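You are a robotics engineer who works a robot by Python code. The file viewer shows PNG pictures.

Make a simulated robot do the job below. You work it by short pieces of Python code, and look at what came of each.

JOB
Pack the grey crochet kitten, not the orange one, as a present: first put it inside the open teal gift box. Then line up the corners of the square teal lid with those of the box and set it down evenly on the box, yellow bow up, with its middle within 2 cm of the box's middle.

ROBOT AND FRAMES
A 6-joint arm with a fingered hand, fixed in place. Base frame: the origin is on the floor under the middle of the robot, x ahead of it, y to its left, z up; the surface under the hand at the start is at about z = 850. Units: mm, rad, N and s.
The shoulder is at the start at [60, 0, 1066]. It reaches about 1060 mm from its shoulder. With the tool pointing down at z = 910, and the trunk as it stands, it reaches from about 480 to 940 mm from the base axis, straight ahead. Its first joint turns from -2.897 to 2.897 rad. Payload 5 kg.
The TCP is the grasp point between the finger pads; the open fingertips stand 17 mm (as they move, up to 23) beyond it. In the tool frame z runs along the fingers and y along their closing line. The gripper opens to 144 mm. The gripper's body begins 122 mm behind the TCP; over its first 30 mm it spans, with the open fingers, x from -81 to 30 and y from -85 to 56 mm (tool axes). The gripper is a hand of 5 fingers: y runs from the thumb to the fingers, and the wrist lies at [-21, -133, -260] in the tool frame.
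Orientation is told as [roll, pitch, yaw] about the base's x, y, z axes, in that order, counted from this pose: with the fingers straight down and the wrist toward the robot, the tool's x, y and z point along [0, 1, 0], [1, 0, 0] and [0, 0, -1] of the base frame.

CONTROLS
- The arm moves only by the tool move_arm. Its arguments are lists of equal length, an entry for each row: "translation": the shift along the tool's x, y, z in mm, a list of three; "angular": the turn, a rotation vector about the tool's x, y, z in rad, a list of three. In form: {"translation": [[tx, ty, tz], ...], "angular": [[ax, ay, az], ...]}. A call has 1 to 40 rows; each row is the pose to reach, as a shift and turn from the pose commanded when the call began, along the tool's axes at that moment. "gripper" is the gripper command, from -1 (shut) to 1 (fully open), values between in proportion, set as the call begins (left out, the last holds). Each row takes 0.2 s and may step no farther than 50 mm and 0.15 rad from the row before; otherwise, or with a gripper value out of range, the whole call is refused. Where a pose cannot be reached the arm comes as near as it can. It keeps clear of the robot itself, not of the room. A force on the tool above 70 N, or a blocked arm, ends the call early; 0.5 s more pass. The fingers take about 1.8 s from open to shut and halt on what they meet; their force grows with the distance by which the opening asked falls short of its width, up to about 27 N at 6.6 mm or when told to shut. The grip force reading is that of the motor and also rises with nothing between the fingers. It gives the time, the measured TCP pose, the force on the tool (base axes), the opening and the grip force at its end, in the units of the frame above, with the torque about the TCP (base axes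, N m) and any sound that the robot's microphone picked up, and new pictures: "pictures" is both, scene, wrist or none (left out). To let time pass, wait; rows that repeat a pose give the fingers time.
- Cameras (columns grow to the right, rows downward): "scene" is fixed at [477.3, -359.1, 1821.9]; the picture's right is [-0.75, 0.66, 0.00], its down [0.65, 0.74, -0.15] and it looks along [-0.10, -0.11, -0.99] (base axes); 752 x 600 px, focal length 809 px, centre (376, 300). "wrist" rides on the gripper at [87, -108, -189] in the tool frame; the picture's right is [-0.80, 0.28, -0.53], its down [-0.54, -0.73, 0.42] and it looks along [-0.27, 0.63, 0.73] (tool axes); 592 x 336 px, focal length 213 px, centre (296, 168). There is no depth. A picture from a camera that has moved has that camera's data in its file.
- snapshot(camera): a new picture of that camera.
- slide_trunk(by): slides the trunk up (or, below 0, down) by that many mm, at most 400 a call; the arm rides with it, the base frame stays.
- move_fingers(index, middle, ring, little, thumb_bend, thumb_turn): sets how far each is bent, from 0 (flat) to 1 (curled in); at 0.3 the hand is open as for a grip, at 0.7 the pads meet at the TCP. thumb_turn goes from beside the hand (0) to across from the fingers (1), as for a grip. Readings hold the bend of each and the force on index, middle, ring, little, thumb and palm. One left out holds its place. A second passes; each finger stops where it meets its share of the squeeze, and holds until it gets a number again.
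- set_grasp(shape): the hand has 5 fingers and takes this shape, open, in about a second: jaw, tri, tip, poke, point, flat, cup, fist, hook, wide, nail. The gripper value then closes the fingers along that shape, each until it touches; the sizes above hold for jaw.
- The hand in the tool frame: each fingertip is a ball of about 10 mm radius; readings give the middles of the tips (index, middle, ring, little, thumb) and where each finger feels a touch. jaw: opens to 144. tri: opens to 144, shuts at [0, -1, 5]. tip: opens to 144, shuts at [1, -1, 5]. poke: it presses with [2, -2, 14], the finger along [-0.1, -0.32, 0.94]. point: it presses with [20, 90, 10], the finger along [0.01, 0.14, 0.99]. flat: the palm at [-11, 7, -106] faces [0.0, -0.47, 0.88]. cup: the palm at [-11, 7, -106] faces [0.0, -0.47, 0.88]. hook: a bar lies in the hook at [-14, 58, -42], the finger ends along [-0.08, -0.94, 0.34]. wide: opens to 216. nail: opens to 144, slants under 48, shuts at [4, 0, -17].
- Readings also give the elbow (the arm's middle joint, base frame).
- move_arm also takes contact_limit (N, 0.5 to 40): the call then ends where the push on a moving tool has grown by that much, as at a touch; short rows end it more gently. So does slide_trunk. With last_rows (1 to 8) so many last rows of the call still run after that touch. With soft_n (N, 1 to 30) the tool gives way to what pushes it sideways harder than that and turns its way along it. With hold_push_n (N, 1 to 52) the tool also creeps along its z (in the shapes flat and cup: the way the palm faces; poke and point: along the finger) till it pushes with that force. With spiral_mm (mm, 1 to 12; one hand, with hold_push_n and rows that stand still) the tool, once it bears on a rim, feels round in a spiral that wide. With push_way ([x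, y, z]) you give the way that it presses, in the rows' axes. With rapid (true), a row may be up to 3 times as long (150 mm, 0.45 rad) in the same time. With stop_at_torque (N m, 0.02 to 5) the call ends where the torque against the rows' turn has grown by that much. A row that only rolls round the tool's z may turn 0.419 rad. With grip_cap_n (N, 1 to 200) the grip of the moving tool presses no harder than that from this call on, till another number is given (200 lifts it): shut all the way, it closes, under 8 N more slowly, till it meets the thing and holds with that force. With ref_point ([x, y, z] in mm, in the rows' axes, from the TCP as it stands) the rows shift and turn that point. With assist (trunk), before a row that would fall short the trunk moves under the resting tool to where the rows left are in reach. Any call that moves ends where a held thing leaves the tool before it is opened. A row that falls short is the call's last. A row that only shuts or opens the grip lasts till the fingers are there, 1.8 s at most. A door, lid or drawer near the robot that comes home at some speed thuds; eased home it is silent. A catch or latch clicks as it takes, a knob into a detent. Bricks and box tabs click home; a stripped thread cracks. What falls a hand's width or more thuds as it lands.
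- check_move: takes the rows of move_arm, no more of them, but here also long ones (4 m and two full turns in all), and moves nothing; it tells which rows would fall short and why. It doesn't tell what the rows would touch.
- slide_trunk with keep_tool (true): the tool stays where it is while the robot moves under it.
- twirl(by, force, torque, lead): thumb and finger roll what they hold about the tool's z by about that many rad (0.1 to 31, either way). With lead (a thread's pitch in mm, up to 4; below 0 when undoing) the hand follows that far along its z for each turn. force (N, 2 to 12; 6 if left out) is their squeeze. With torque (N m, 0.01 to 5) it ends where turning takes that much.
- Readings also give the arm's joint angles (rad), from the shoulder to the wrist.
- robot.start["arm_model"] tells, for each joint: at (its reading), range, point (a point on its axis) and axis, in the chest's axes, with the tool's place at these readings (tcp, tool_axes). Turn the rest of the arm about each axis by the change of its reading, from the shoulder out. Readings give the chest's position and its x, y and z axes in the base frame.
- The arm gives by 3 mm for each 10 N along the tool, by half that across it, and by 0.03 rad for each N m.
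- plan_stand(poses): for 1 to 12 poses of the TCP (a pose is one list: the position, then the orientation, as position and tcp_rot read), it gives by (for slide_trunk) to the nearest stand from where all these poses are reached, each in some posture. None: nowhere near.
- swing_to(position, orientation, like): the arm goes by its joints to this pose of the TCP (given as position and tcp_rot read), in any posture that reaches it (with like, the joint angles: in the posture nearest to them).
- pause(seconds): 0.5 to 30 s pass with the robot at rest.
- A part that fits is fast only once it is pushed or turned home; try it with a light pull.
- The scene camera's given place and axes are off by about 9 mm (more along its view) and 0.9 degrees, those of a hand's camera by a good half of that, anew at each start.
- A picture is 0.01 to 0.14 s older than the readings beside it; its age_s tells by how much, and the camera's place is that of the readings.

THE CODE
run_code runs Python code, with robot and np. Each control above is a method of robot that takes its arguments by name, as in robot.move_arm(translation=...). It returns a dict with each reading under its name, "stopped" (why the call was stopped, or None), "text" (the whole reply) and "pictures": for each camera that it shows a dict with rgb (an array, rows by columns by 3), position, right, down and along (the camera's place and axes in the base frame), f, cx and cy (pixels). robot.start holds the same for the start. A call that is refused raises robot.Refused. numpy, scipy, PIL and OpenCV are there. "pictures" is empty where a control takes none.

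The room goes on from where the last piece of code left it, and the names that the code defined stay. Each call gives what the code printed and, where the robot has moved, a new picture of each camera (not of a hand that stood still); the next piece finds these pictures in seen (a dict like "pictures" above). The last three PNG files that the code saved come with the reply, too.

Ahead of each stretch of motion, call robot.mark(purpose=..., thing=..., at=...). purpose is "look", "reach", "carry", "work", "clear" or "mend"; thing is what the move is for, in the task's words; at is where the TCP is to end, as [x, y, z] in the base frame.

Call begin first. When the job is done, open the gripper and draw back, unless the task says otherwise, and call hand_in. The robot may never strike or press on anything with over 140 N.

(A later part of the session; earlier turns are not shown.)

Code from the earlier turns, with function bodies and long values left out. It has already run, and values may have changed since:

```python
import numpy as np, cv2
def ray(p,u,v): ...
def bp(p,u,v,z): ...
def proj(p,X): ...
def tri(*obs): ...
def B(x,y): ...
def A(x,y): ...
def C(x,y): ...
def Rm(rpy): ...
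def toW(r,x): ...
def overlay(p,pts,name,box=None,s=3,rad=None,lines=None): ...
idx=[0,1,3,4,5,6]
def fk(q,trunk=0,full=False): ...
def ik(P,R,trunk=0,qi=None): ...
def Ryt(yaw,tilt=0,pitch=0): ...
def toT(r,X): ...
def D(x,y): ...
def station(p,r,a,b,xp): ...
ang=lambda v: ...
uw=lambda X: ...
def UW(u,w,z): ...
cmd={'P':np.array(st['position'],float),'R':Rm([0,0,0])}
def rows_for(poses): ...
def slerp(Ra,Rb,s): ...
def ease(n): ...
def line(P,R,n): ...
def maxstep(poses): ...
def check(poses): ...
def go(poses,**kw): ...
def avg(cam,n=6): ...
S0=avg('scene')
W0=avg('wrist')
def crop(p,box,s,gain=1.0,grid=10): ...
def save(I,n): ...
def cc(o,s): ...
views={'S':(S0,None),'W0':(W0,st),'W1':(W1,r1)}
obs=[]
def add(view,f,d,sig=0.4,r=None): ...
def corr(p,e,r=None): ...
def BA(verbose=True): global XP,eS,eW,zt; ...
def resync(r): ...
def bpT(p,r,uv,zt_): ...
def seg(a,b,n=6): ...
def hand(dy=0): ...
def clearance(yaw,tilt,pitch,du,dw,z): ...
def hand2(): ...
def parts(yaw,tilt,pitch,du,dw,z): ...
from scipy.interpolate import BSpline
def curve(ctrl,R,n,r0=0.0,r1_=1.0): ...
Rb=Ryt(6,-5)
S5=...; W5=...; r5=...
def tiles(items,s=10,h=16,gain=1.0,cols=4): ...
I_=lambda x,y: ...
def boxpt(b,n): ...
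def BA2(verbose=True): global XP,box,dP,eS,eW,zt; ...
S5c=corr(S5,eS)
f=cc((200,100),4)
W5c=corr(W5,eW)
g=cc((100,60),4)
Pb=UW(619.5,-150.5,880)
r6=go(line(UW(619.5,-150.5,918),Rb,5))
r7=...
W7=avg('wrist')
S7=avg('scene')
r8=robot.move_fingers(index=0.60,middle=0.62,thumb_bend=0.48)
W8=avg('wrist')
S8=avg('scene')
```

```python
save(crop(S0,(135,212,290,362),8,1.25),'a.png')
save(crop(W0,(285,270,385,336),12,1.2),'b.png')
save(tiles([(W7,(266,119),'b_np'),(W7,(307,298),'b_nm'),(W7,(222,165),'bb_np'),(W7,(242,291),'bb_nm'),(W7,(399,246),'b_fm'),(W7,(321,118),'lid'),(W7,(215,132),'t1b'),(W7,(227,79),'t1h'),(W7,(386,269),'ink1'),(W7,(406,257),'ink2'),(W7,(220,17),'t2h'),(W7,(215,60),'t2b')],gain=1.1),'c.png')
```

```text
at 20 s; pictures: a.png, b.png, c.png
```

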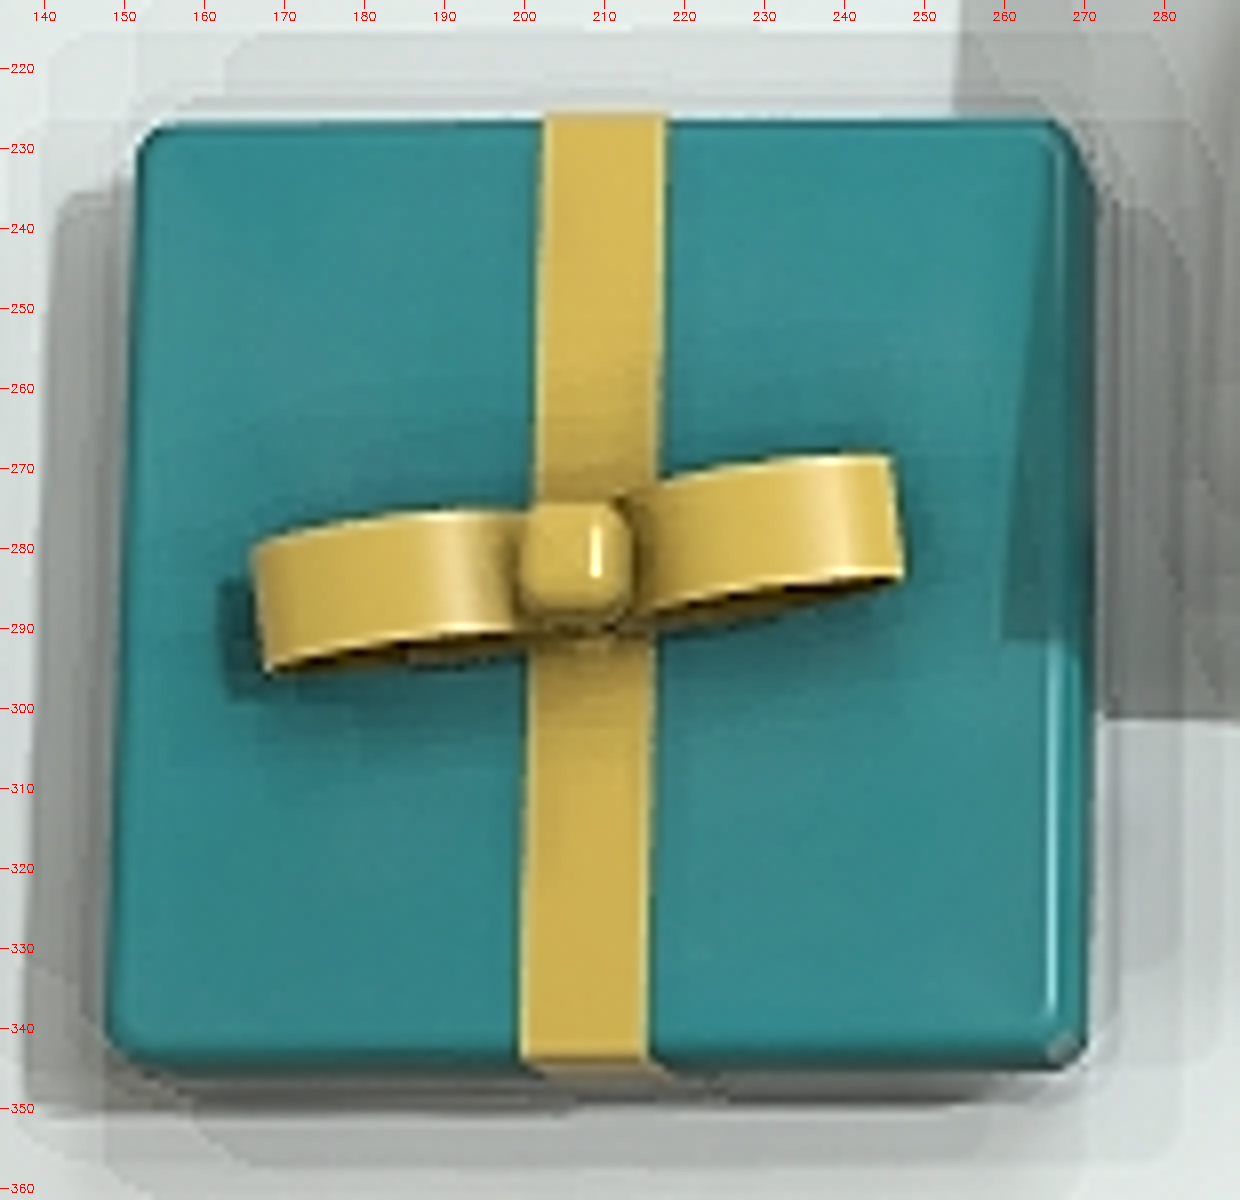

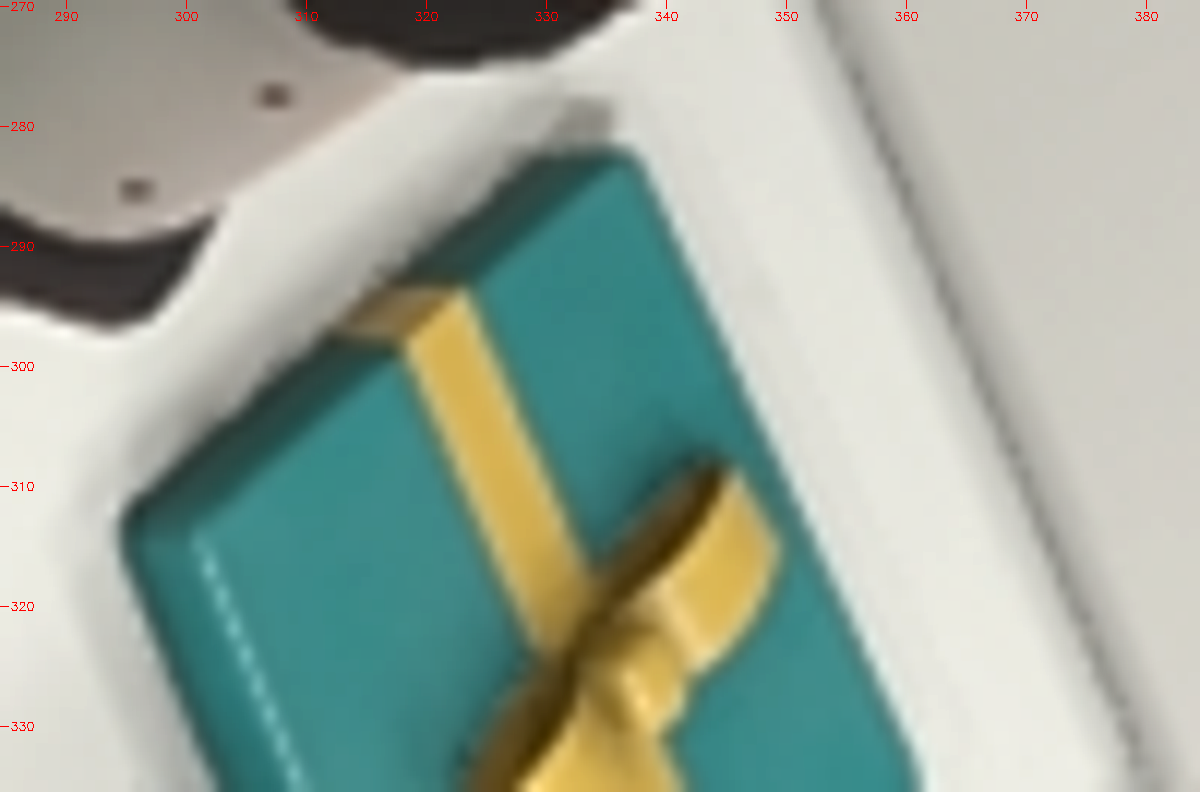

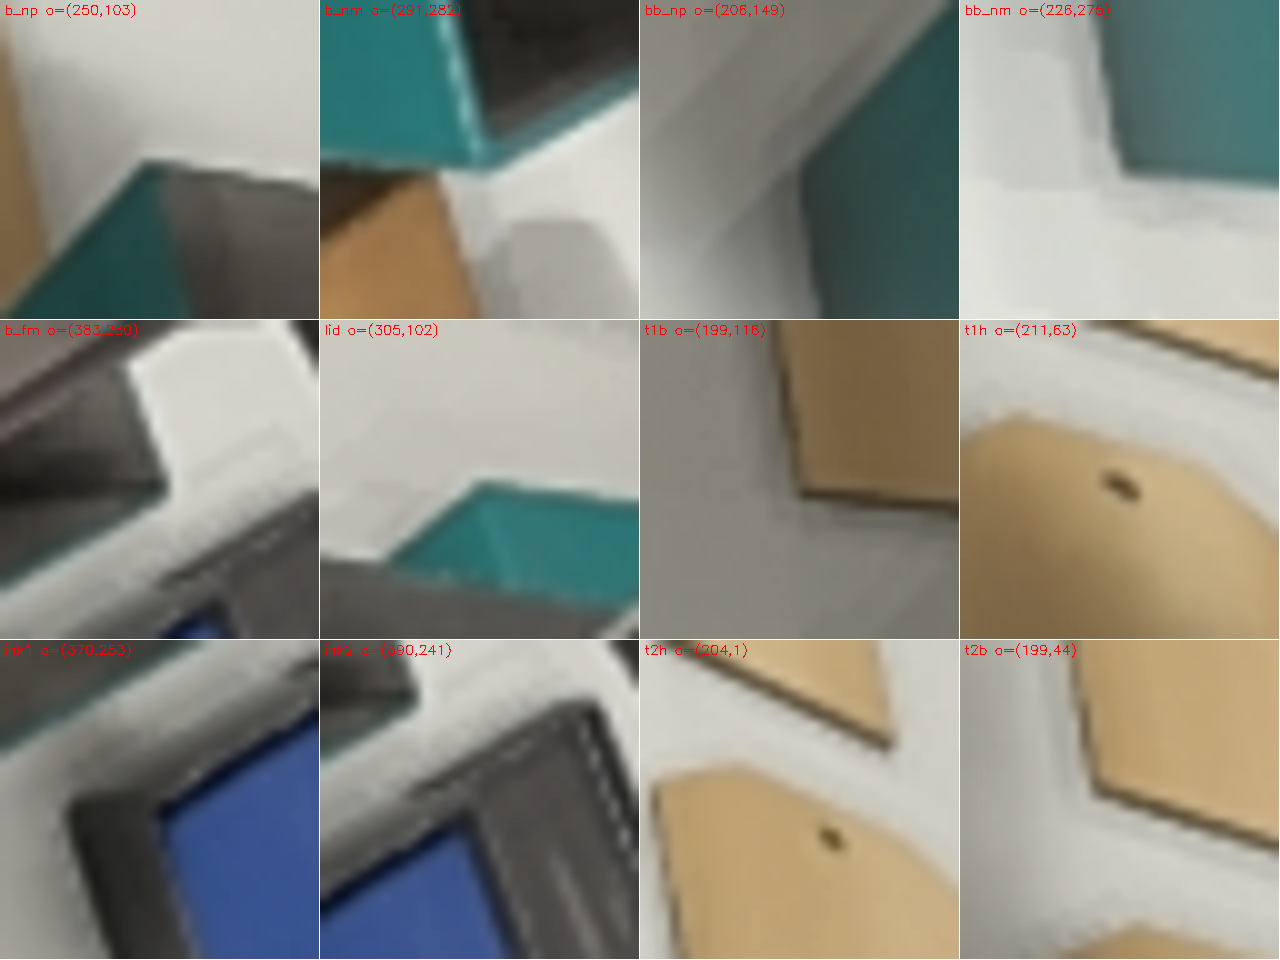

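```python
views['W7']=(W7,r7)
add('W7',I_,{'b_np':(264.8,118.8),'b_nm':(307.2,299.3),'bb_np':(222,166),'bb_nm':(242.3,292.7),'b_fm':(400,247.2)},0.7)
add('W7',I_,{'t1b':(215.2,132.8),'t1h':(227.1,79.6),'ink1':(386.3,271.3),'ink2':(404,259.7),'t2h':(223.1,20.9),'t2b':(212.7,58.3)})
add('S',cc((240,100),4),{'Ts1':(495,227),'Ts2':(570,293),'Ts3':(422,317),'Ts4':(494,385)},0.5,r7)
fL=cc((135,212),8)
add('S',fL,{'rtf':(521,1058),'rtn':(647,1057),'rbf':(545,1081),'rbn':(672,1080),'bowp':(268,673),'bowm':(252,548),'knot':(574,552)},0.5)
add('W0',cc((285,270),12),{'rtf':(464,288),'rtn':(405,343),'rbf':(390,287),'rbn':(333,337),'bowp':(737,467),'bowm':(781,545),'knot':(655,690)},0.6)
BA2(False)
for n in ('rtf','rtn','rbf','rbn','bowp','bowm','knot'): print(n,uw(XP[n]))
Sc=corr(S0,eS)
for z in (872,876):
    print(z)
    for nm,a,b in (('-w edge',(200,122),(1020,118)),('far edge',(137,190),(107,990)),('rib far',(546,114),(521,1058)),('rib near',(667,114),(647,1057)),('+w edge',(170,1058),(1020,1054))):
        A_,B_=uw(bp(Sc,*fL(*a),z)),uw(bp(Sc,*fL(*b),z));print(nm,A_,B_,(ang(B_-A_)+45)%90-45)
A_,B_=uw(bp(Sc,*fL(1102,230),852)),uw(bp(Sc,*fL(1087,1020),852));print('near bottom',A_,B_,(ang(B_-A_)+45)%90-45)
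print('bow',[uw(bp(Sc,*fL(*q),890)) for q in ((268,673),(252,548),(890,456),(905,578))])
print('knot',[uw(bp(Sc,*fL(*q),897)) for q in ((520,560),(633,560),(575,502),(575,625))])
```

```text
cost 91.30503907912886 160 
eS [ 1.65 -1.7   5.81] [ 0.5   0.44 -0.08] eW [ 1.91  1.2  -9.54] [ 0.01 -0.09 -0.15] [0.75 0.7  1.43] zt 853.8928208399417 1.3147827405905672
box [ 620.45 -149.82    0.    130.11  949.56  852.75] 0.134988889981099 [1.05 0.67 0.   0.32 1.3  1.41]
known res [ 0.58 -0.59  0.29 -0.04  0.49  0.12  0.2   0.58]
rtf [792.56  -6.32 882.45]
rtn [774.4   -7.8  882.25]
rbf [794.44  -5.9  855.25]
rbn [775.35  -7.14 856.73]
bowp [830.42 -57.76 899.62]
bowm [835.29 -76.04 897.42]
knot [787.97 -77.66 902.3 ]
872
-w edge [ 856.81 -144.45  872.  ] [ 734.48 -153.38  872.  ] 4.17724263742636
far edge [ 865.05 -133.41  872.  ] [856.16 -13.42 872.  ] 4.238039289684934
rib far [ 805.33 -149.18  872.  ] [794.74  -7.5  872.  ] 4.271822984415451
rib near [ 787.26 -150.41  872.  ] [776.39  -8.87 872.  ] 4.392672335727184
+w edge [845.88  -4.08 872.  ] [722.02 -12.95 872.  ] 4.094022068016642
876
-w edge [ 855.68 -143.49  876.  ] [ 733.87 -152.39  876.  ] 4.17724263742636
far edge [ 863.89 -132.5   876.  ] [855.03 -13.02 876.  ] 4.238039289684934
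rib far [ 804.41 -148.21  876.  ] [793.88  -7.12 876.  ] 4.271822984415451
rib near [ 786.43 -149.43  876.  ] [775.6   -8.49 876.  ] 4.392672335727127
+w edge [844.79  -3.72 876.  ] [721.46 -12.55 876.  ] 4.09402206801667
near bottom [ 723.51 -141.67  852.  ] [715.28 -20.69 852.  ] 3.8928679685268435
bow [array([832.99, -59.14, 890.  ]), array([837.28, -77.32, 890.  ]), array([746.14, -97.14, 890.  ]), array([742.31, -79.28, 890.  ])]
knot [array([796.73, -76.96, 897.  ]), array([780.5 , -78.06, 897.  ]), array([789.68, -85.98, 897.  ]), array([787.89, -68.02, 897.  ])]
at 20 s; pictures: none, as the robot has not moved
```

```python
resync(r8)
Rl=Ryt(-122.6,0)
Pl=UW(788.3,-77.3,900)
up=[(UW(618.3,-150.2,z),Rb) for z in (886,897,913,932,952)]
save_cmd=dict(cmd)
cmd['P']=up[-1][0]
C_=np.array([up[-1][0],UW(618.3,-150.2,1005),UW(660,-135,1020),UW(770,-85,1005),UW(788.3,-77.3,985),UW(788.3,-77.3,950)])
kn=np.r_[np.zeros(3),np.linspace(0,1,len(C_)-2),np.ones(3)]
X=BSpline(kn,C_,3)(np.linspace(0,1,400));L=np.r_[0,np.cumsum(np.linalg.norm(np.diff(X,axis=0),axis=1))]
n=21
ds=np.r_[20,18,np.linspace(15,12,15),10,8,6,4];ds=ds/ds.sum()*L[-1]
da=np.r_[0,0.04,0.09,np.ones(14)*0.14,0.12,0.09,0.05,0.02];da=np.cumsum(da)/da.sum()
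arc=[(np.array([np.interp(s,L,X[:,j]) for j in range(3)]),slerp(Rb,Rl,a)) for s,a in zip(np.cumsum(ds),da)]
cmd.update(save_cmd)
poses=up+arc
q=np.array(r8['joint angles'])
for P,R in poses+[(Pl,Rl),(UW(788,-77,1010),Rl),(UW(620,-150,1010),Ryt(-126.8)),(UW(620,-150,970),Ryt(-126.8))]:
    q,e=ik(P,R,0,q);print(uw(P),round(ang(R[:,1]),1),q[idx],round(e,1))
t=check(poses)
```

```text
[ 618.3 -150.2  886. ] 6.0 [ 1.33  0.54  1.64  0.5   1.11 -2.24] 0.0
[ 618.3 -150.2  897. ] 6.0 [ 1.33  0.52  1.64  0.48  1.13 -2.23] 0.0
[ 618.3 -150.2  913. ] 6.0 [ 1.33  0.5   1.62  0.46  1.16 -2.21] 0.0
[ 618.3 -150.2  932. ] 6.0 [ 1.33  0.48  1.61  0.43  1.19 -2.19] 0.0
[ 618.3 -150.2  952. ] 6.0 [ 1.33  0.46  1.59  0.4   1.23 -2.17] 0.0
[ 619.46 -149.77  971.49] 6.0 [ 1.32  0.44  1.57  0.38  1.27 -2.15] 0.0
[ 623.58 -148.23  988.48] 3.8 [ 1.32  0.42  1.55  0.37  1.27 -2.09] 0.0
[ 630.89 -145.44 1000.78] -1.0 [ 1.3   0.39  1.56  0.38  1.21 -1.98] 0.0
[ 641.95 -141.1  1008.82] -8.6 [ 1.28  0.36  1.59  0.4   1.1  -1.81] 0.0
[ 654.67 -135.97 1012.49] -16.2 [ 1.25  0.34  1.61  0.41  0.99 -1.62] 0.0
[ 667.57 -130.61 1013.73] -23.8 [ 1.21  0.33  1.62  0.4   0.88 -1.42] 0.0
[ 680.28 -125.18 1013.92] -31.4 [ 1.17  0.32  1.63  0.34  0.77 -1.19] 0.0
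[ 692.76 -119.75 1013.45] -39.0 [ 1.13  0.32  1.63  0.24  0.68 -0.92] 0.0
[ 704.99 -114.36 1012.47] -46.6 [ 1.08  0.33  1.62  0.09  0.62 -0.61] 0.0
[ 716.97 -109.03 1011.04] -54.2 [ 1.04  0.35  1.6  -0.11  0.6  -0.28] 0.0
[ 728.7  -103.78 1009.18] -61.8 [ 0.99  0.38  1.57 -0.33  0.62  0.03] 0.0
[ 740.16  -98.63 1006.87] -69.4 [ 0.95  0.41  1.53 -0.52  0.67  0.31] 0.0
[ 751.32  -93.62 1004.01] -77.0 [ 0.91  0.45  1.47 -0.68  0.76  0.53] 0.0
[ 762.1   -88.79 1000.4 ] -84.6 [ 0.87  0.51  1.4  -0.8   0.87  0.69] 0.0
[772.14 -84.34 995.26] -92.2 [ 0.84  0.57  1.32 -0.89  1.    0.82] 0.0
[780.29 -80.76 987.4 ] -99.8 [ 0.82  0.64  1.23 -0.96  1.12  0.91] 0.0
[785.22 -78.62 977.05] -107.4 [ 0.8   0.7   1.15 -1.01  1.24  1.  ] 0.0
[787.26 -77.74 967.54] -113.9 [ 0.79  0.76  1.07 -1.05  1.35  1.06] 0.0
[788.02 -77.42 959.77] -118.8 [ 0.78  0.81  1.02 -1.08  1.43  1.09] 0.0
[788.26 -77.32 953.91] -121.5 [ 0.78  0.83  0.98 -1.09  1.47  1.12] 0.0
[788.3 -77.3 950. ] -122.6 [ 0.78  0.84  0.97 -1.1   1.48  1.13] 0.0
[788.3 -77.3 900. ] -122.6 [ 0.78  0.88  1.03 -1.09  1.39  1.23] 0.0
[ 788.  -77. 1010.] -122.6 [ 0.78  0.82  0.87 -1.13  1.62  0.99] 0.0
[ 620. -150. 1010.] -126.8 [ 0.9   0.32  1.64 -1.07  1.31  1.25] 0.0
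[ 620. -150.  970.] -126.8 [ 0.9   0.36  1.69 -1.08  1.22  1.34] 0.0
steps (np.float64(20.0), 0.1326402199176886)
every row is in reach
fingertips at the last pose, as now bent (base frame): [[499.0, -637.0, 940.0], [476.0, -625.0, 944.0], [476.0, -588.0, 1039.0], [463.0, -578.0, 1047.0], [527.0, -567.0, 944.0]]
at 20 s; pictures: scene, wrist
```

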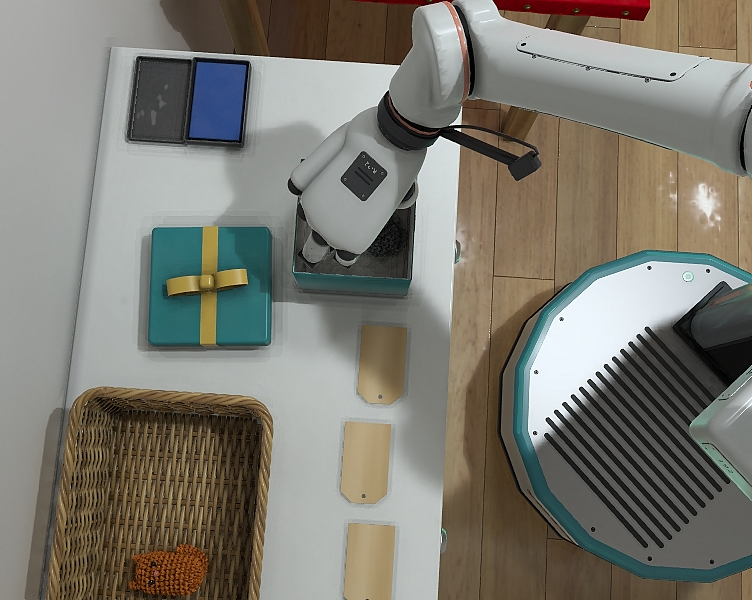

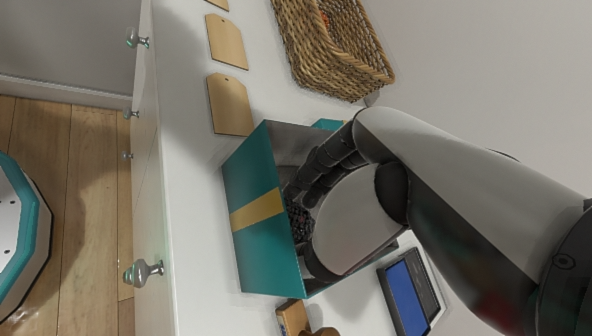

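```python
r9=go(line(UW(618.3,-150.2,985),Rb,7))
W9=avg('wrist');S9=avg('scene')
save(crop(W9,(170,130,380,336),5,1.5),'a.png')
```

```text
time: 21.9
position: [330.8, -545.0, 985.1]
tcp_rot: [-0.088, -0.001, 0.11]
force: [-0.6, 0.5, -0.3]
wrist_torque: [0.02, 0.0, -0.02]
opening: 68.8
grasp_force: 0.1
shape: fingers
bend: [0.57, 0.62, 1.0, 1.0, 0.49, 1.0]
finger forces: [0.0, 0.0, 0.1, 0.1, 0.1, 0.0]
fingertips: [[8.1, 32.2, 6.7], [-16.6, 24.7, 5.0], [-35.1, -7.0, -89.7], [-51.7, -9.9, -98.2], [-4.2, -51.0, 4.8]]
joint angles: [1.328, 0.422, 0.0, 1.555, 0.356, 1.299, -2.145]
elbow: [102.0, -174.8, 1375.0]
joints allow a turn about the tool's z of: [0.873, -0.873]
trunk travel left (down, up): [-475.0, 115.0]
chest position: [0.8, -0.3, 1066.4]
chest axes: [[1.0, 0.0, -0.0001], [0.0, 1.0, 0.0012], [0.0001, -0.0012, 1.0]]
uw [ 619.28 -151.46  985.1 ] err [-0.2  -1.59  0.1 ] [-0.04 -0.06  0.3 ]
at 22 s; pictures: scene, wrist, a.png
```

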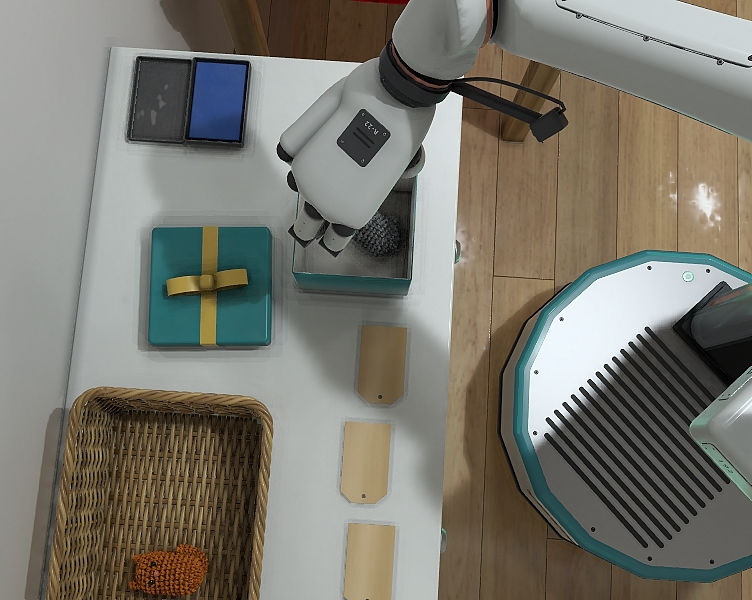

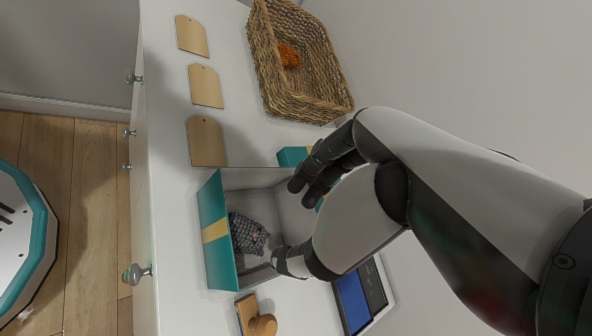

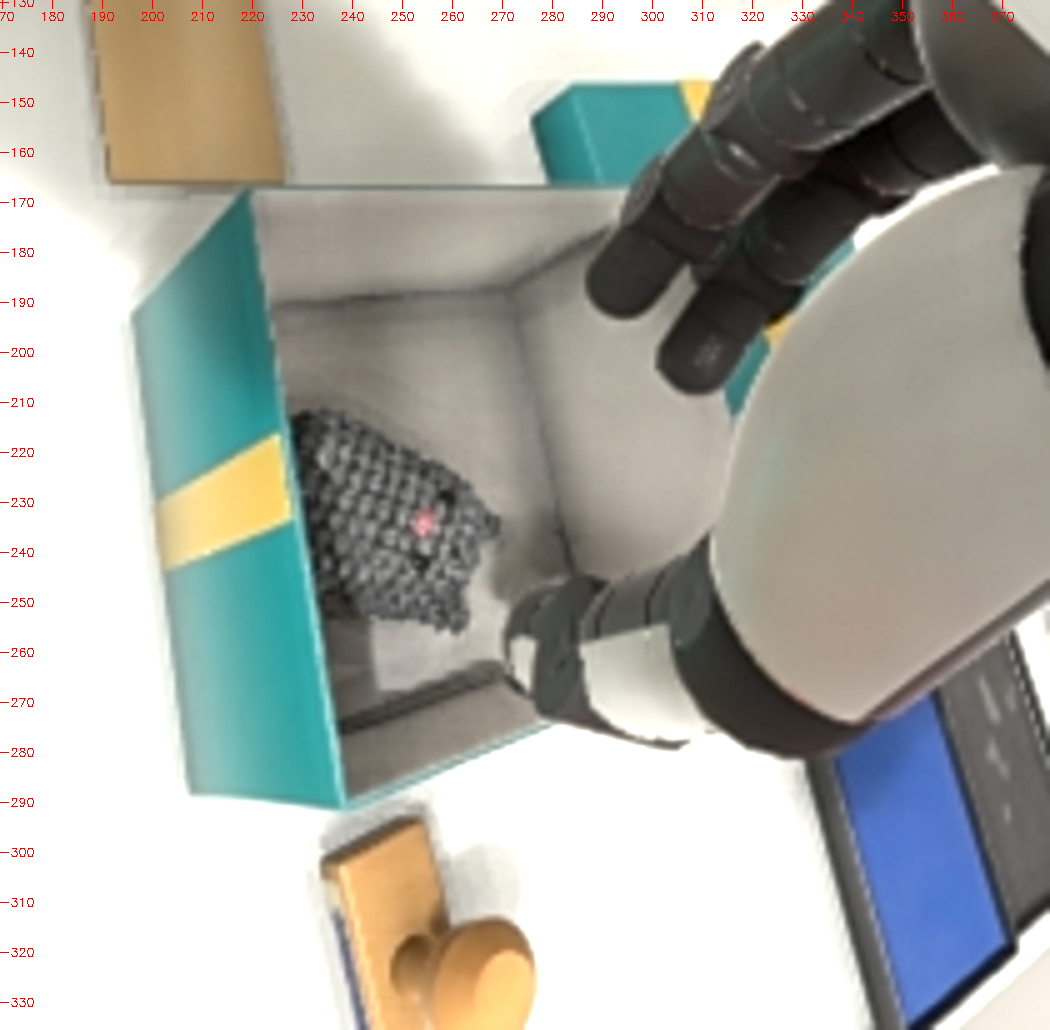

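```python
resync(r9)
robot.mark(purpose='reach',thing='square teal lid, by its yellow bow',at=Pl.round().tolist())
poses=curve([UW(640,-142,1008),UW(765,-87,1005),UW(788.3,-77.3,980),UW(788.3,-77.3,945)],Rl,22)
t=check(poses)
if 'every row is in reach' in t and maxstep(poses)[1]<0.15:
    r10=go(poses,gripper=-0.44)
    W10=avg('wrist');S10=avg('scene')
    save(crop(W10,(130,100,400,336),5,1.3),'a.png')
    save(crop(S10,(120,140,440,400),4,1.1),'b.png')
```

```text
steps (np.float64(13.790751144322641), 0.13957782415971667)
every row is in reach
fingertips at the last pose, as now bent (base frame): [[493.0, -643.0, 937.0], [476.0, -623.0, 939.0], [477.0, -587.0, 1034.0], [463.0, -576.0, 1042.0], [526.0, -566.0, 939.0]]
time: 26.9
position: [503.0, -610.5, 942.5]
tcp_rot: [0.004, 0.003, -2.139]
force: [-0.1, 0.2, 0.2]
wrist_torque: [0.01, 0.03, 0.0]
opening: 40.1
grasp_force: 0.0
shape: tri
bend: [0.59, 0.59, 0.95, 0.96, 0.59, 1.0]
finger forces: [0.0, 0.1, 0.0, 0.0, 0.1, 0.0]
fingertips: [[11.8, 30.0, 4.9], [-12.7, 30.1, 4.9], [-35.0, -10.1, -77.9], [-50.7, -11.8, -89.2], [0.3, -32.4, 3.7]]
joint angles: [0.777, 0.831, 0.0, 1.005, -1.091, 1.459, 1.152]
elbow: [262.7, -203.1, 1278.9]
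joints allow a turn about the tool's z of: [0.349, -2.443]
trunk travel left (down, up): [-475.0, 115.0]
chest position: [0.5, -3.0, 1065.8]
chest axes: [[1.0, 0.0, -0.001], [0.0, 1.0, 0.0012], [0.001, -0.0012, 1.0]]
uw [787.36 -76.01 942.5 ] err [ 0.25  1.57 -2.5 ] [ 0.02 -0.29  0.04]
at 27 s; pictures: scene, wrist, a.png, b.png
```

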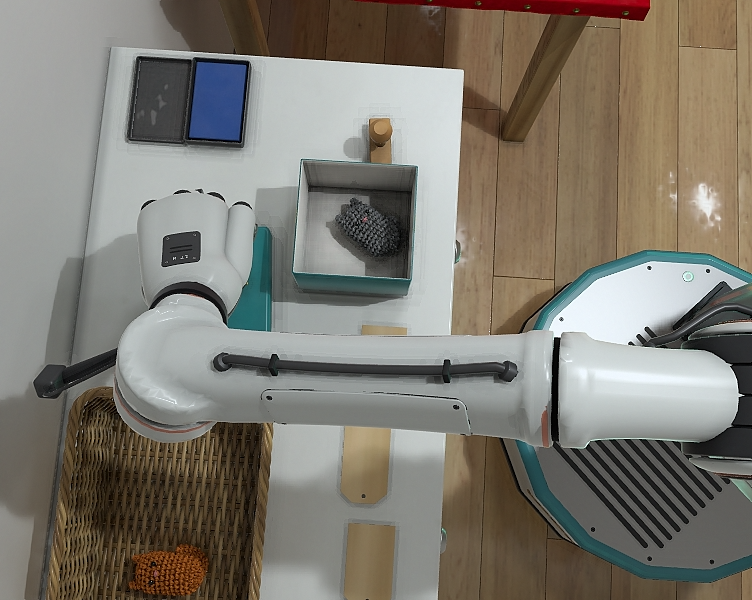

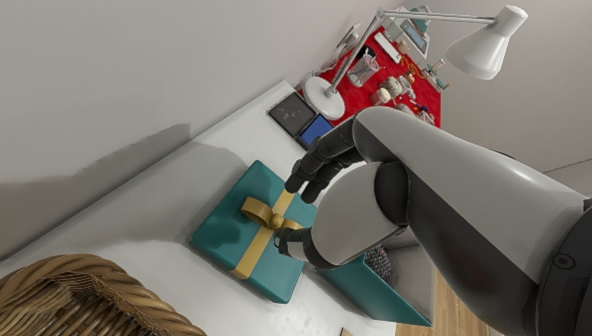

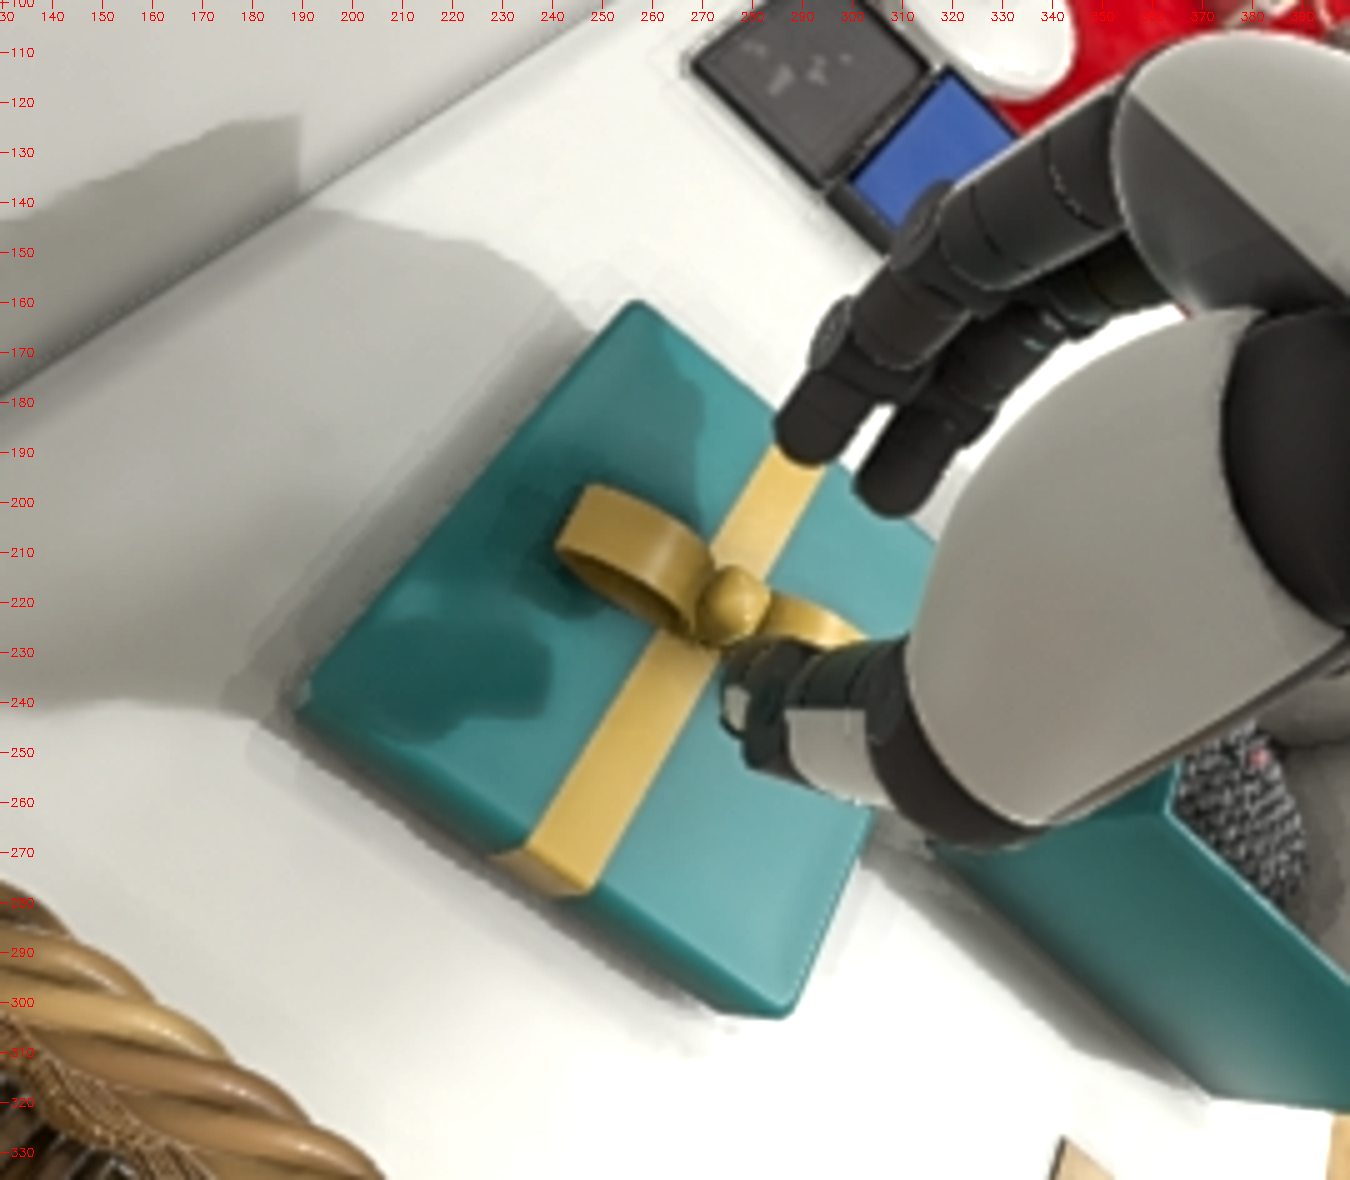

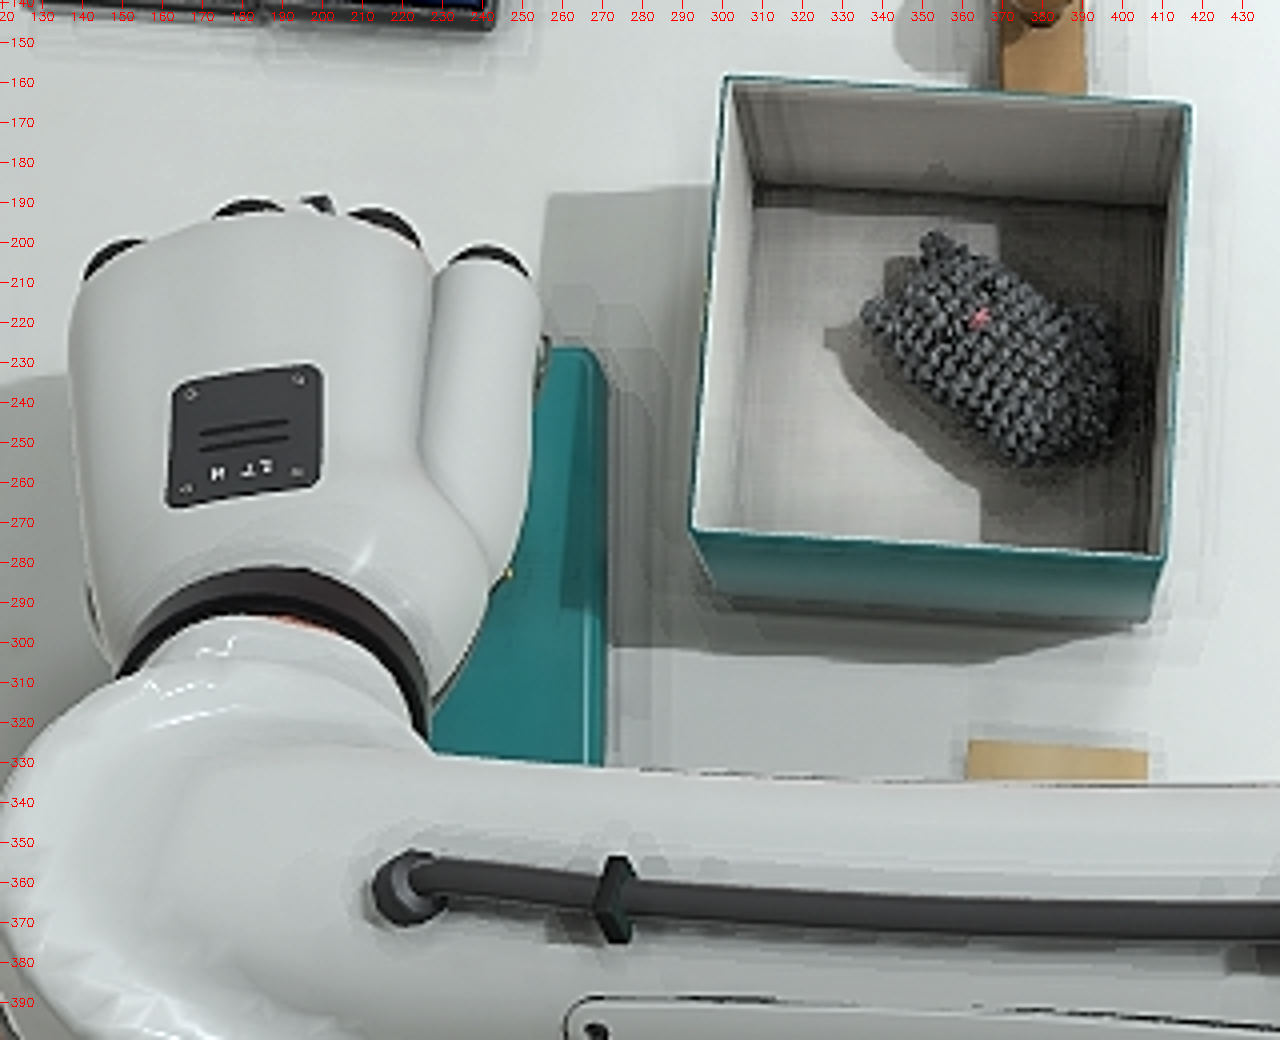

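```python
W10c=corr(W10,eW)
L_=[(W10,proj(W10c,XP[n]),n) for n in ('ink2','rtf','rtn','bowp','bowm','knot','t1a')]+[(W10,proj(W10c,boxpt(box,n)),n) for n in ('b_fp','b_np','bb_np','bb_fp')]+[(W10,(320,114),'ink3')]
save(tiles(L_,gain=1.2),'a.png')
save(tiles([(S10,(412,280),'b_np'),(S10,(419,166),'b_nm'),(S10,(407,295),'bb_np'),(S10,(293,272),'b_fp'),(S10,(302,159),'b_fm'),(S10,(299,289),'bb_fp'),(S10,(181,240),'s'),(S10,(181,260),'s')],gain=1.1),'b.png')
print([(l,np.round(uv,1)) for _,uv,l in L_])
```

```text
[('ink2', array([299.4, 135.8])), ('rtf', array([232.8, 268.5])), ('rtn', array([245.8, 277.5])), ('bowp', array([241.5, 208.2])), ('bowm', array([247.1, 195.6])), ('knot', array([277.1, 218.5])), ('t1a', array([341.4, 326.8])), ('b_fp', array([361.8, 261.3])), ('b_np', array([432. , 326.4])), ('bb_np', array([371.3, 318.8])), ('bb_fp', array([313.5, 267.6])), ('ink3', array([320, 114]))]
at 27 s; pictures: a.png, b.png
```

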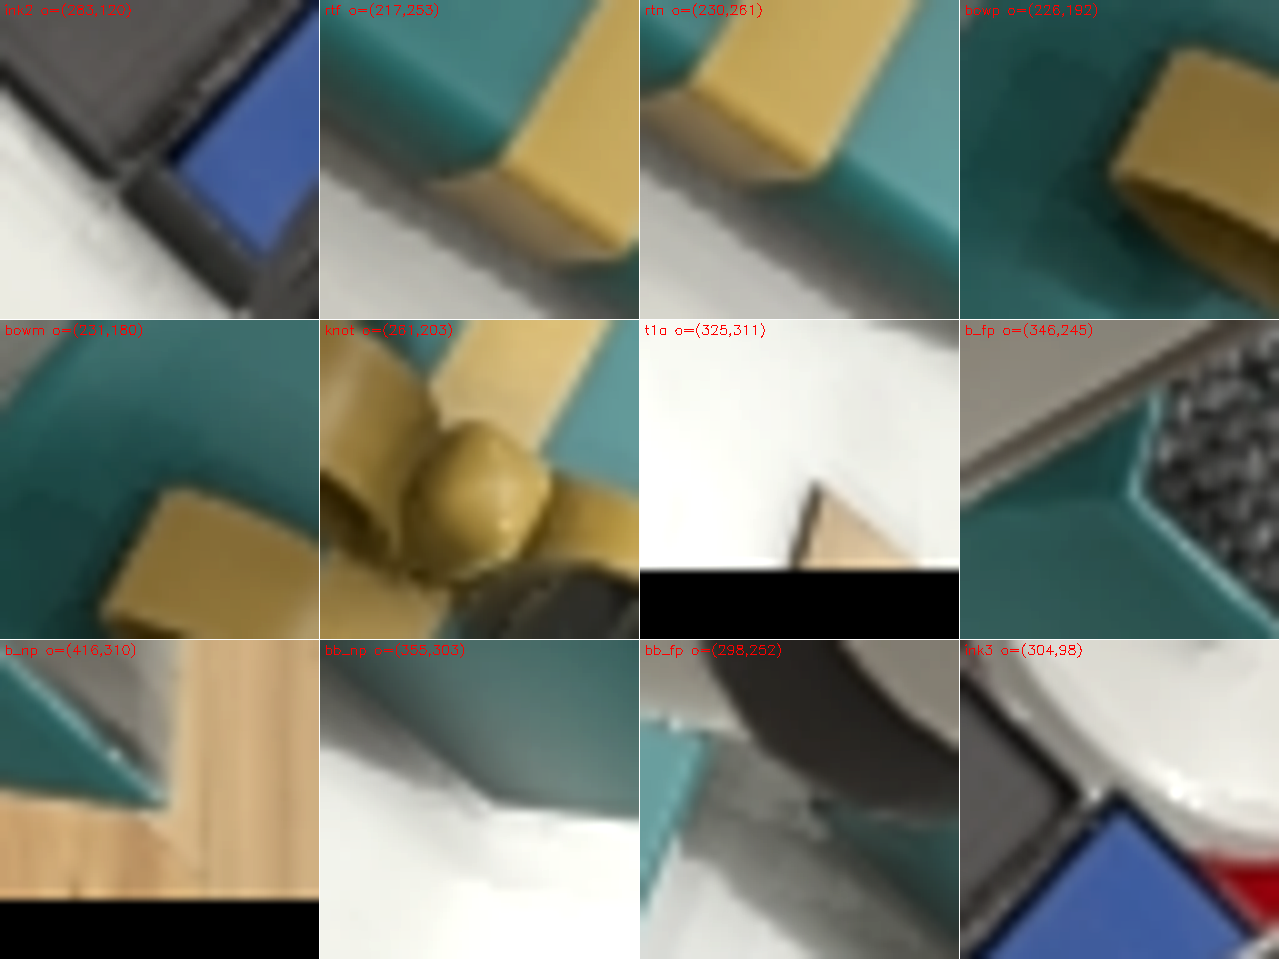

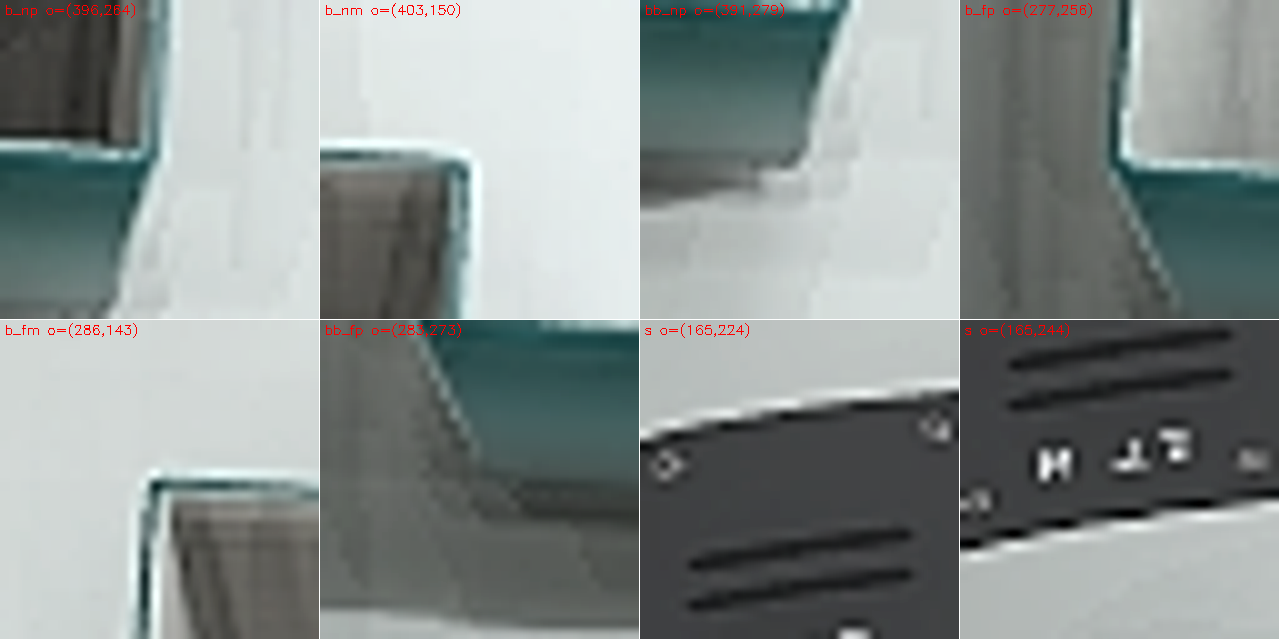

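```python
views['W10']=(W10,r10)
obs[:]=[o for o in obs if o[1] not in ('bowp','bowm','knot')]
add('W10',I_,{'ink2':(300.5,136.7),'rtf':(234.9,269.4),'rtn':(248.2,278.2),'t1a':(343,327.3),'ink3':(319.8,114.3)})
add('W10',I_,{'rbf':(228,271.2),'rbn':(241.2,279.3),'c_fp':(363,262.3),'c_np':(432.8,327),'cc_np':(372.5,319.6)},0.7)
add('S',cc((120,45),8),{'ink3':(613,135)})
add('S',I_,{'c_np':(411.8,280),'c_nm':(418,166),'cc_np':(407.4,295.3),'c_fp':(292,272.6),'c_fm':(300.9,159),'cc_fp':(299.3,288.8)},0.5)
add('S',I_,{'Ts2':(166.6,262.1),'Ts1':(194.2,258.1),'Ts4':(167.7,238.5),'Ts3':(194.6,234.9)},0.5,r10)
def boxpt(b,n):
    pre,c=n.split('_');su={'n':-1,'f':1}[c[0]];sw={'m':-1,'p':1}[c[1]]
    o=np.array([0.45,-0.3,np.radians(-0.27)]) if pre[0]=='c' else np.zeros(3)
    a=b[2]+o[2];x,y=su*b[3]/2,sw*b[3]/2
    return UW(b[0]+o[0]+x*np.cos(a)-y*np.sin(a),b[1]+o[1]+x*np.sin(a)+y*np.cos(a),b[4] if len(pre)==1 else b[5])
Sc=corr(S0,eS)
for k,a,b in (('np',(412.1,280.4),(411.8,280)),('nm',(418.9,166.4),(418,166)),('fp',(292.2,272.8),(292,272.6)),('fm',(301.8,159),(300.9,159))):
    print(k,uw(bp(Sc,*b,950))-uw(bp(Sc,*a,950)),uw(boxpt(box,'c_'+k)-boxpt(box,'b_'+k)))
BA2(True)
```

```text
np [ 0.35 -0.42  0.  ] [0.76 0.01 0.  ]
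nm [ 1.03 -0.4   0.  ] [0.14 0.01 0.  ]
fp [ 0.24 -0.21  0.  ] [ 0.76 -0.61  0.  ]
fm [1.   0.07 0.  ] [ 0.14 -0.61  0.  ]
cost 111.78696164304395 196 
eS [0.71 1.38 6.17] [ 0.68  0.56 -0.08] eW [  1.74   0.4  -10.59] [-0.04 -0.11 -0.14] [0.68 0.55 0.69] zt 855.1091244499369 0.8966769467216092
box [ 619.38 -149.39    0.01  130.12  950.45  854.  ] 0.30770405533029593 [0.37 0.34 0.   0.24 0.88 0.98]
Ts1 [ -30.04  -26.72 -183.99] [0.34 0.33 1.54]
Ts2 [  -5.85  -27.03 -184.41] [0.34 0.33 1.54]
Ts3 [ -29.99   -1.45 -168.17] [0.33 0.33 1.54]
Ts4 [  -5.88   -1.47 -167.83] [0.34 0.33 1.57]
ge1 [814.51 149.23 897.44] [1.02 0.6  2.35]
ge2 [814.13 168.69 898.15] [1.03 0.58 2.28]
gn [810.33 158.97 900.31] [0.86 0.48 1.5 ]
ink1 [ 772.04 -260.51  868.03] [0.55 0.79 1.25]
ink2 [ 833.87 -260.67  868.14] [0.53 0.7  1.13]
ink3 [ 834.4  -359.31  868.47] [0.81 1.19 1.93]
oe1 [814.63 236.95 897.73] [1.08 0.58 2.12]
oe2 [815.12 256.36 899.38] [1.09 0.59 2.09]
on [810.04 246.16 902.16] [1.03 0.57 1.96]
rbf [791.81  -5.51 860.41] [0.54 0.64 2.19]
rbn [773.02  -7.06 861.58] [0.55 0.6  2.06]
rtf [791.1   -6.32 883.85] [0.48 0.47 1.69]
rtn [772.86  -7.9  884.28] [0.5  0.45 1.58]
t1a [606.19 -44.84 855.2 ] [0.48 0.44 0.92]
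t1b [552.4  -44.88 855.09] [0.48 0.43 0.93]
t1h [579.34  38.91 855.3 ] [0.48 0.44 0.93]
t2a [617.86  70.4  855.08] [0.42 0.41 0.94]
t2b [564.46  70.19 855.04] [0.49 0.45 0.93]
t2h [591.05 153.98 855.28] [0.44 0.45 0.93]
t3a [606.05 185.1  855.07] [0.46 0.48 0.94]
t3b [552.64 184.99 854.81] [0.47 0.52 0.93]
t3h [578.87 268.9  855.15] [0.54 0.58 0.93]
0.0 [0.18 0.14 0.02] [-0.07  0.13  0.04]
4.2 [-0.4   0.14 -0.06] [ 0.08 -0.07 -0.03]
5.5 [0.15 0.   0.11] [-0.06 -0.12 -0.1 ]
9.9 [-0.24  0.01 -0.05] [ 0.   -0.06  0.01]
11.2 [ 0.21 -0.32  0.09] [0.08 0.06 0.02]
15.4 [ 0.64 -0.06 -0.03] [-0.06  0.04  0.05]
18.7 [-0.58  0.25 -0.03] [ 0.11 -0.01  0.09]
26.9 [ 0.04 -0.16 -0.08] [-0.01 -0.1   0.02]
  res W5 b_nm [1.06 0.57]
  res W7 bb_np [-0.95 -1.17]
known res [ 0.84 -0.07  0.48  0.41  0.77  0.64  0.39  1.02]
at 27 s; pictures: none, as the robot has not moved
```

```python
def boxpt(b,n):
    pre,c=n.split('_');su={'n':-1,'f':1}[c[0]];sw={'m':-1,'p':1}[c[1]]
    o=np.array([0.65,-0.25,np.radians(0.25)]) if pre[0]=='c' else np.zeros(3)
    a=b[2]+o[2];x,y=su*b[3]/2,sw*b[3]/2
    return UW(b[0]+o[0]+x*np.cos(a)-y*np.sin(a),b[1]+o[1]+x*np.sin(a)+y*np.cos(a),b[4] if len(pre)==1 else b[5])
proj0=proj
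for fs,k1 in ((1,0),(0.99,0),(0.98,0),(1.01,0),(1,-0.015),(1,0.015)):
    def proj(p,X,fs=fs,k1=k1):
        d=np.array(X,float)-p['position'];z=d@p['along'];x=np.array([d@p['right'],d@p['down']])/z
        if p['f']<400: x=x*fs*(1+k1*(x@x))
        return np.array([p['cx'],p['cy']])+p['f']*x
    print('----',fs,k1);BA2(False)
proj=proj0
```

```text
---- 1 0
cost 105.77643260033236 196 
eS [0.69 1.34 6.03] [ 0.68  0.56 -0.08] eW [  1.62   0.42 -10.65] [-0.04 -0.09 -0.13] [0.68 0.55 0.69] zt 855.218773235161 0.8963285907836746
box [ 619.36 -149.48    0.    130.15  950.44  854.04] 0.10526421787582657 [0.37 0.34 0.   0.24 0.88 0.98]
  res W7 bb_np [-0.77 -1.26]
known res [ 0.86 -0.06  0.49  0.41  0.78  0.65  0.41  1.02]
---- 0.99 0
cost 115.04477231644533 196 
eS [0.88 0.9  5.07] [ 0.65  0.55 -0.09] eW [ 1.66  0.75 -8.24] [ 0.04 -0.08 -0.09] [0.67 0.55 0.69] zt 855.3298023772182 0.8963191790389783
box [ 619.39 -149.46    0.    130.09  950.48  854.15] 0.09824661826434053 [0.37 0.34 0.   0.24 0.88 0.98]
  res W7 b_np [-0.94 -1.37]
  res W7 bb_np [-0.72 -1.36]
known res [ 0.78 -0.04  0.41  0.41  0.71  0.66  0.32  1.02]
---- 0.98 0
cost 152.8193555720647 196 
eS [1.08 0.46 4.11] [ 0.63  0.54 -0.09] eW [ 1.7   1.09 -5.83] [ 0.12 -0.07 -0.06] [0.67 0.55 0.69] zt 855.4361470095952 0.8963022166208477
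box [ 619.42 -149.43    0.    130.02  950.51  854.26] 0.09138872156103249 [0.37 0.34 0.   0.24 0.88 0.98]
  res W5 ink2 [-0.85 -0.44]
  res W7 b_np [-1.03 -1.75]
  res W7 bb_np [-0.67 -1.45]
known res [ 0.71 -0.02  0.32  0.41  0.64  0.68  0.24  1.01]
---- 1.01 0
cost 123.92589787747488 196 
eS [0.5  1.79 6.98] [ 0.71  0.57 -0.08] eW [  1.59   0.08 -13.06] [-0.12 -0.1  -0.17] [0.68 0.56 0.69] zt 855.1029634473416 0.8963285174227528
box [ 619.33 -149.5     0.    130.21  950.39  853.92] 0.11245545178250176 [0.37 0.34 0.   0.24 0.88 0.98]
  res W7 bb_np [-0.81 -1.17]
known res [ 0.94 -0.08  0.58  0.41  0.86  0.63  0.49  1.03]
---- 1 -0.015
cost 146.64774321190984 196 
eS [1.13 2.51 6.99] [ 0.77  0.52 -0.09] eW [ 1.35  0.79 -8.14] [-0.   -0.01 -0.14] [0.67 0.55 0.68] zt 855.8289125912581 0.8899307358001947
box [ 619.54 -149.48    0.    129.85  950.52  854.63] 0.06110278848743231 [0.37 0.34 0.   0.24 0.87 0.98]
  res S t2a [ 0.68 -0.68]
  res W7 b_np [-1.04 -1.65]
  res W7 bb_np [-1.01 -1.48]
known res [ 0.77 -0.17  0.56  0.43  0.68  0.57  0.47  1.08]
---- 1 0.015
cost 135.58412497990403 196 
eS [0.3  0.33 5.24] [ 0.61  0.59 -0.07] eW [  1.83   0.09 -13.02] [-0.07 -0.15 -0.12] [0.68 0.56 0.69] zt 854.6556007978307 0.9021385112383761
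box [ 619.2  -149.48    0.    130.43  950.33  853.49] 0.1452383015862342 [0.37 0.34 0.   0.24 0.89 0.99]
  res S t3b [-0.91 -0.36]
known res [0.94 0.03 0.43 0.38 0.88 0.7  0.35 0.96]
at 27 s; pictures: none, as the robot has not moved
```

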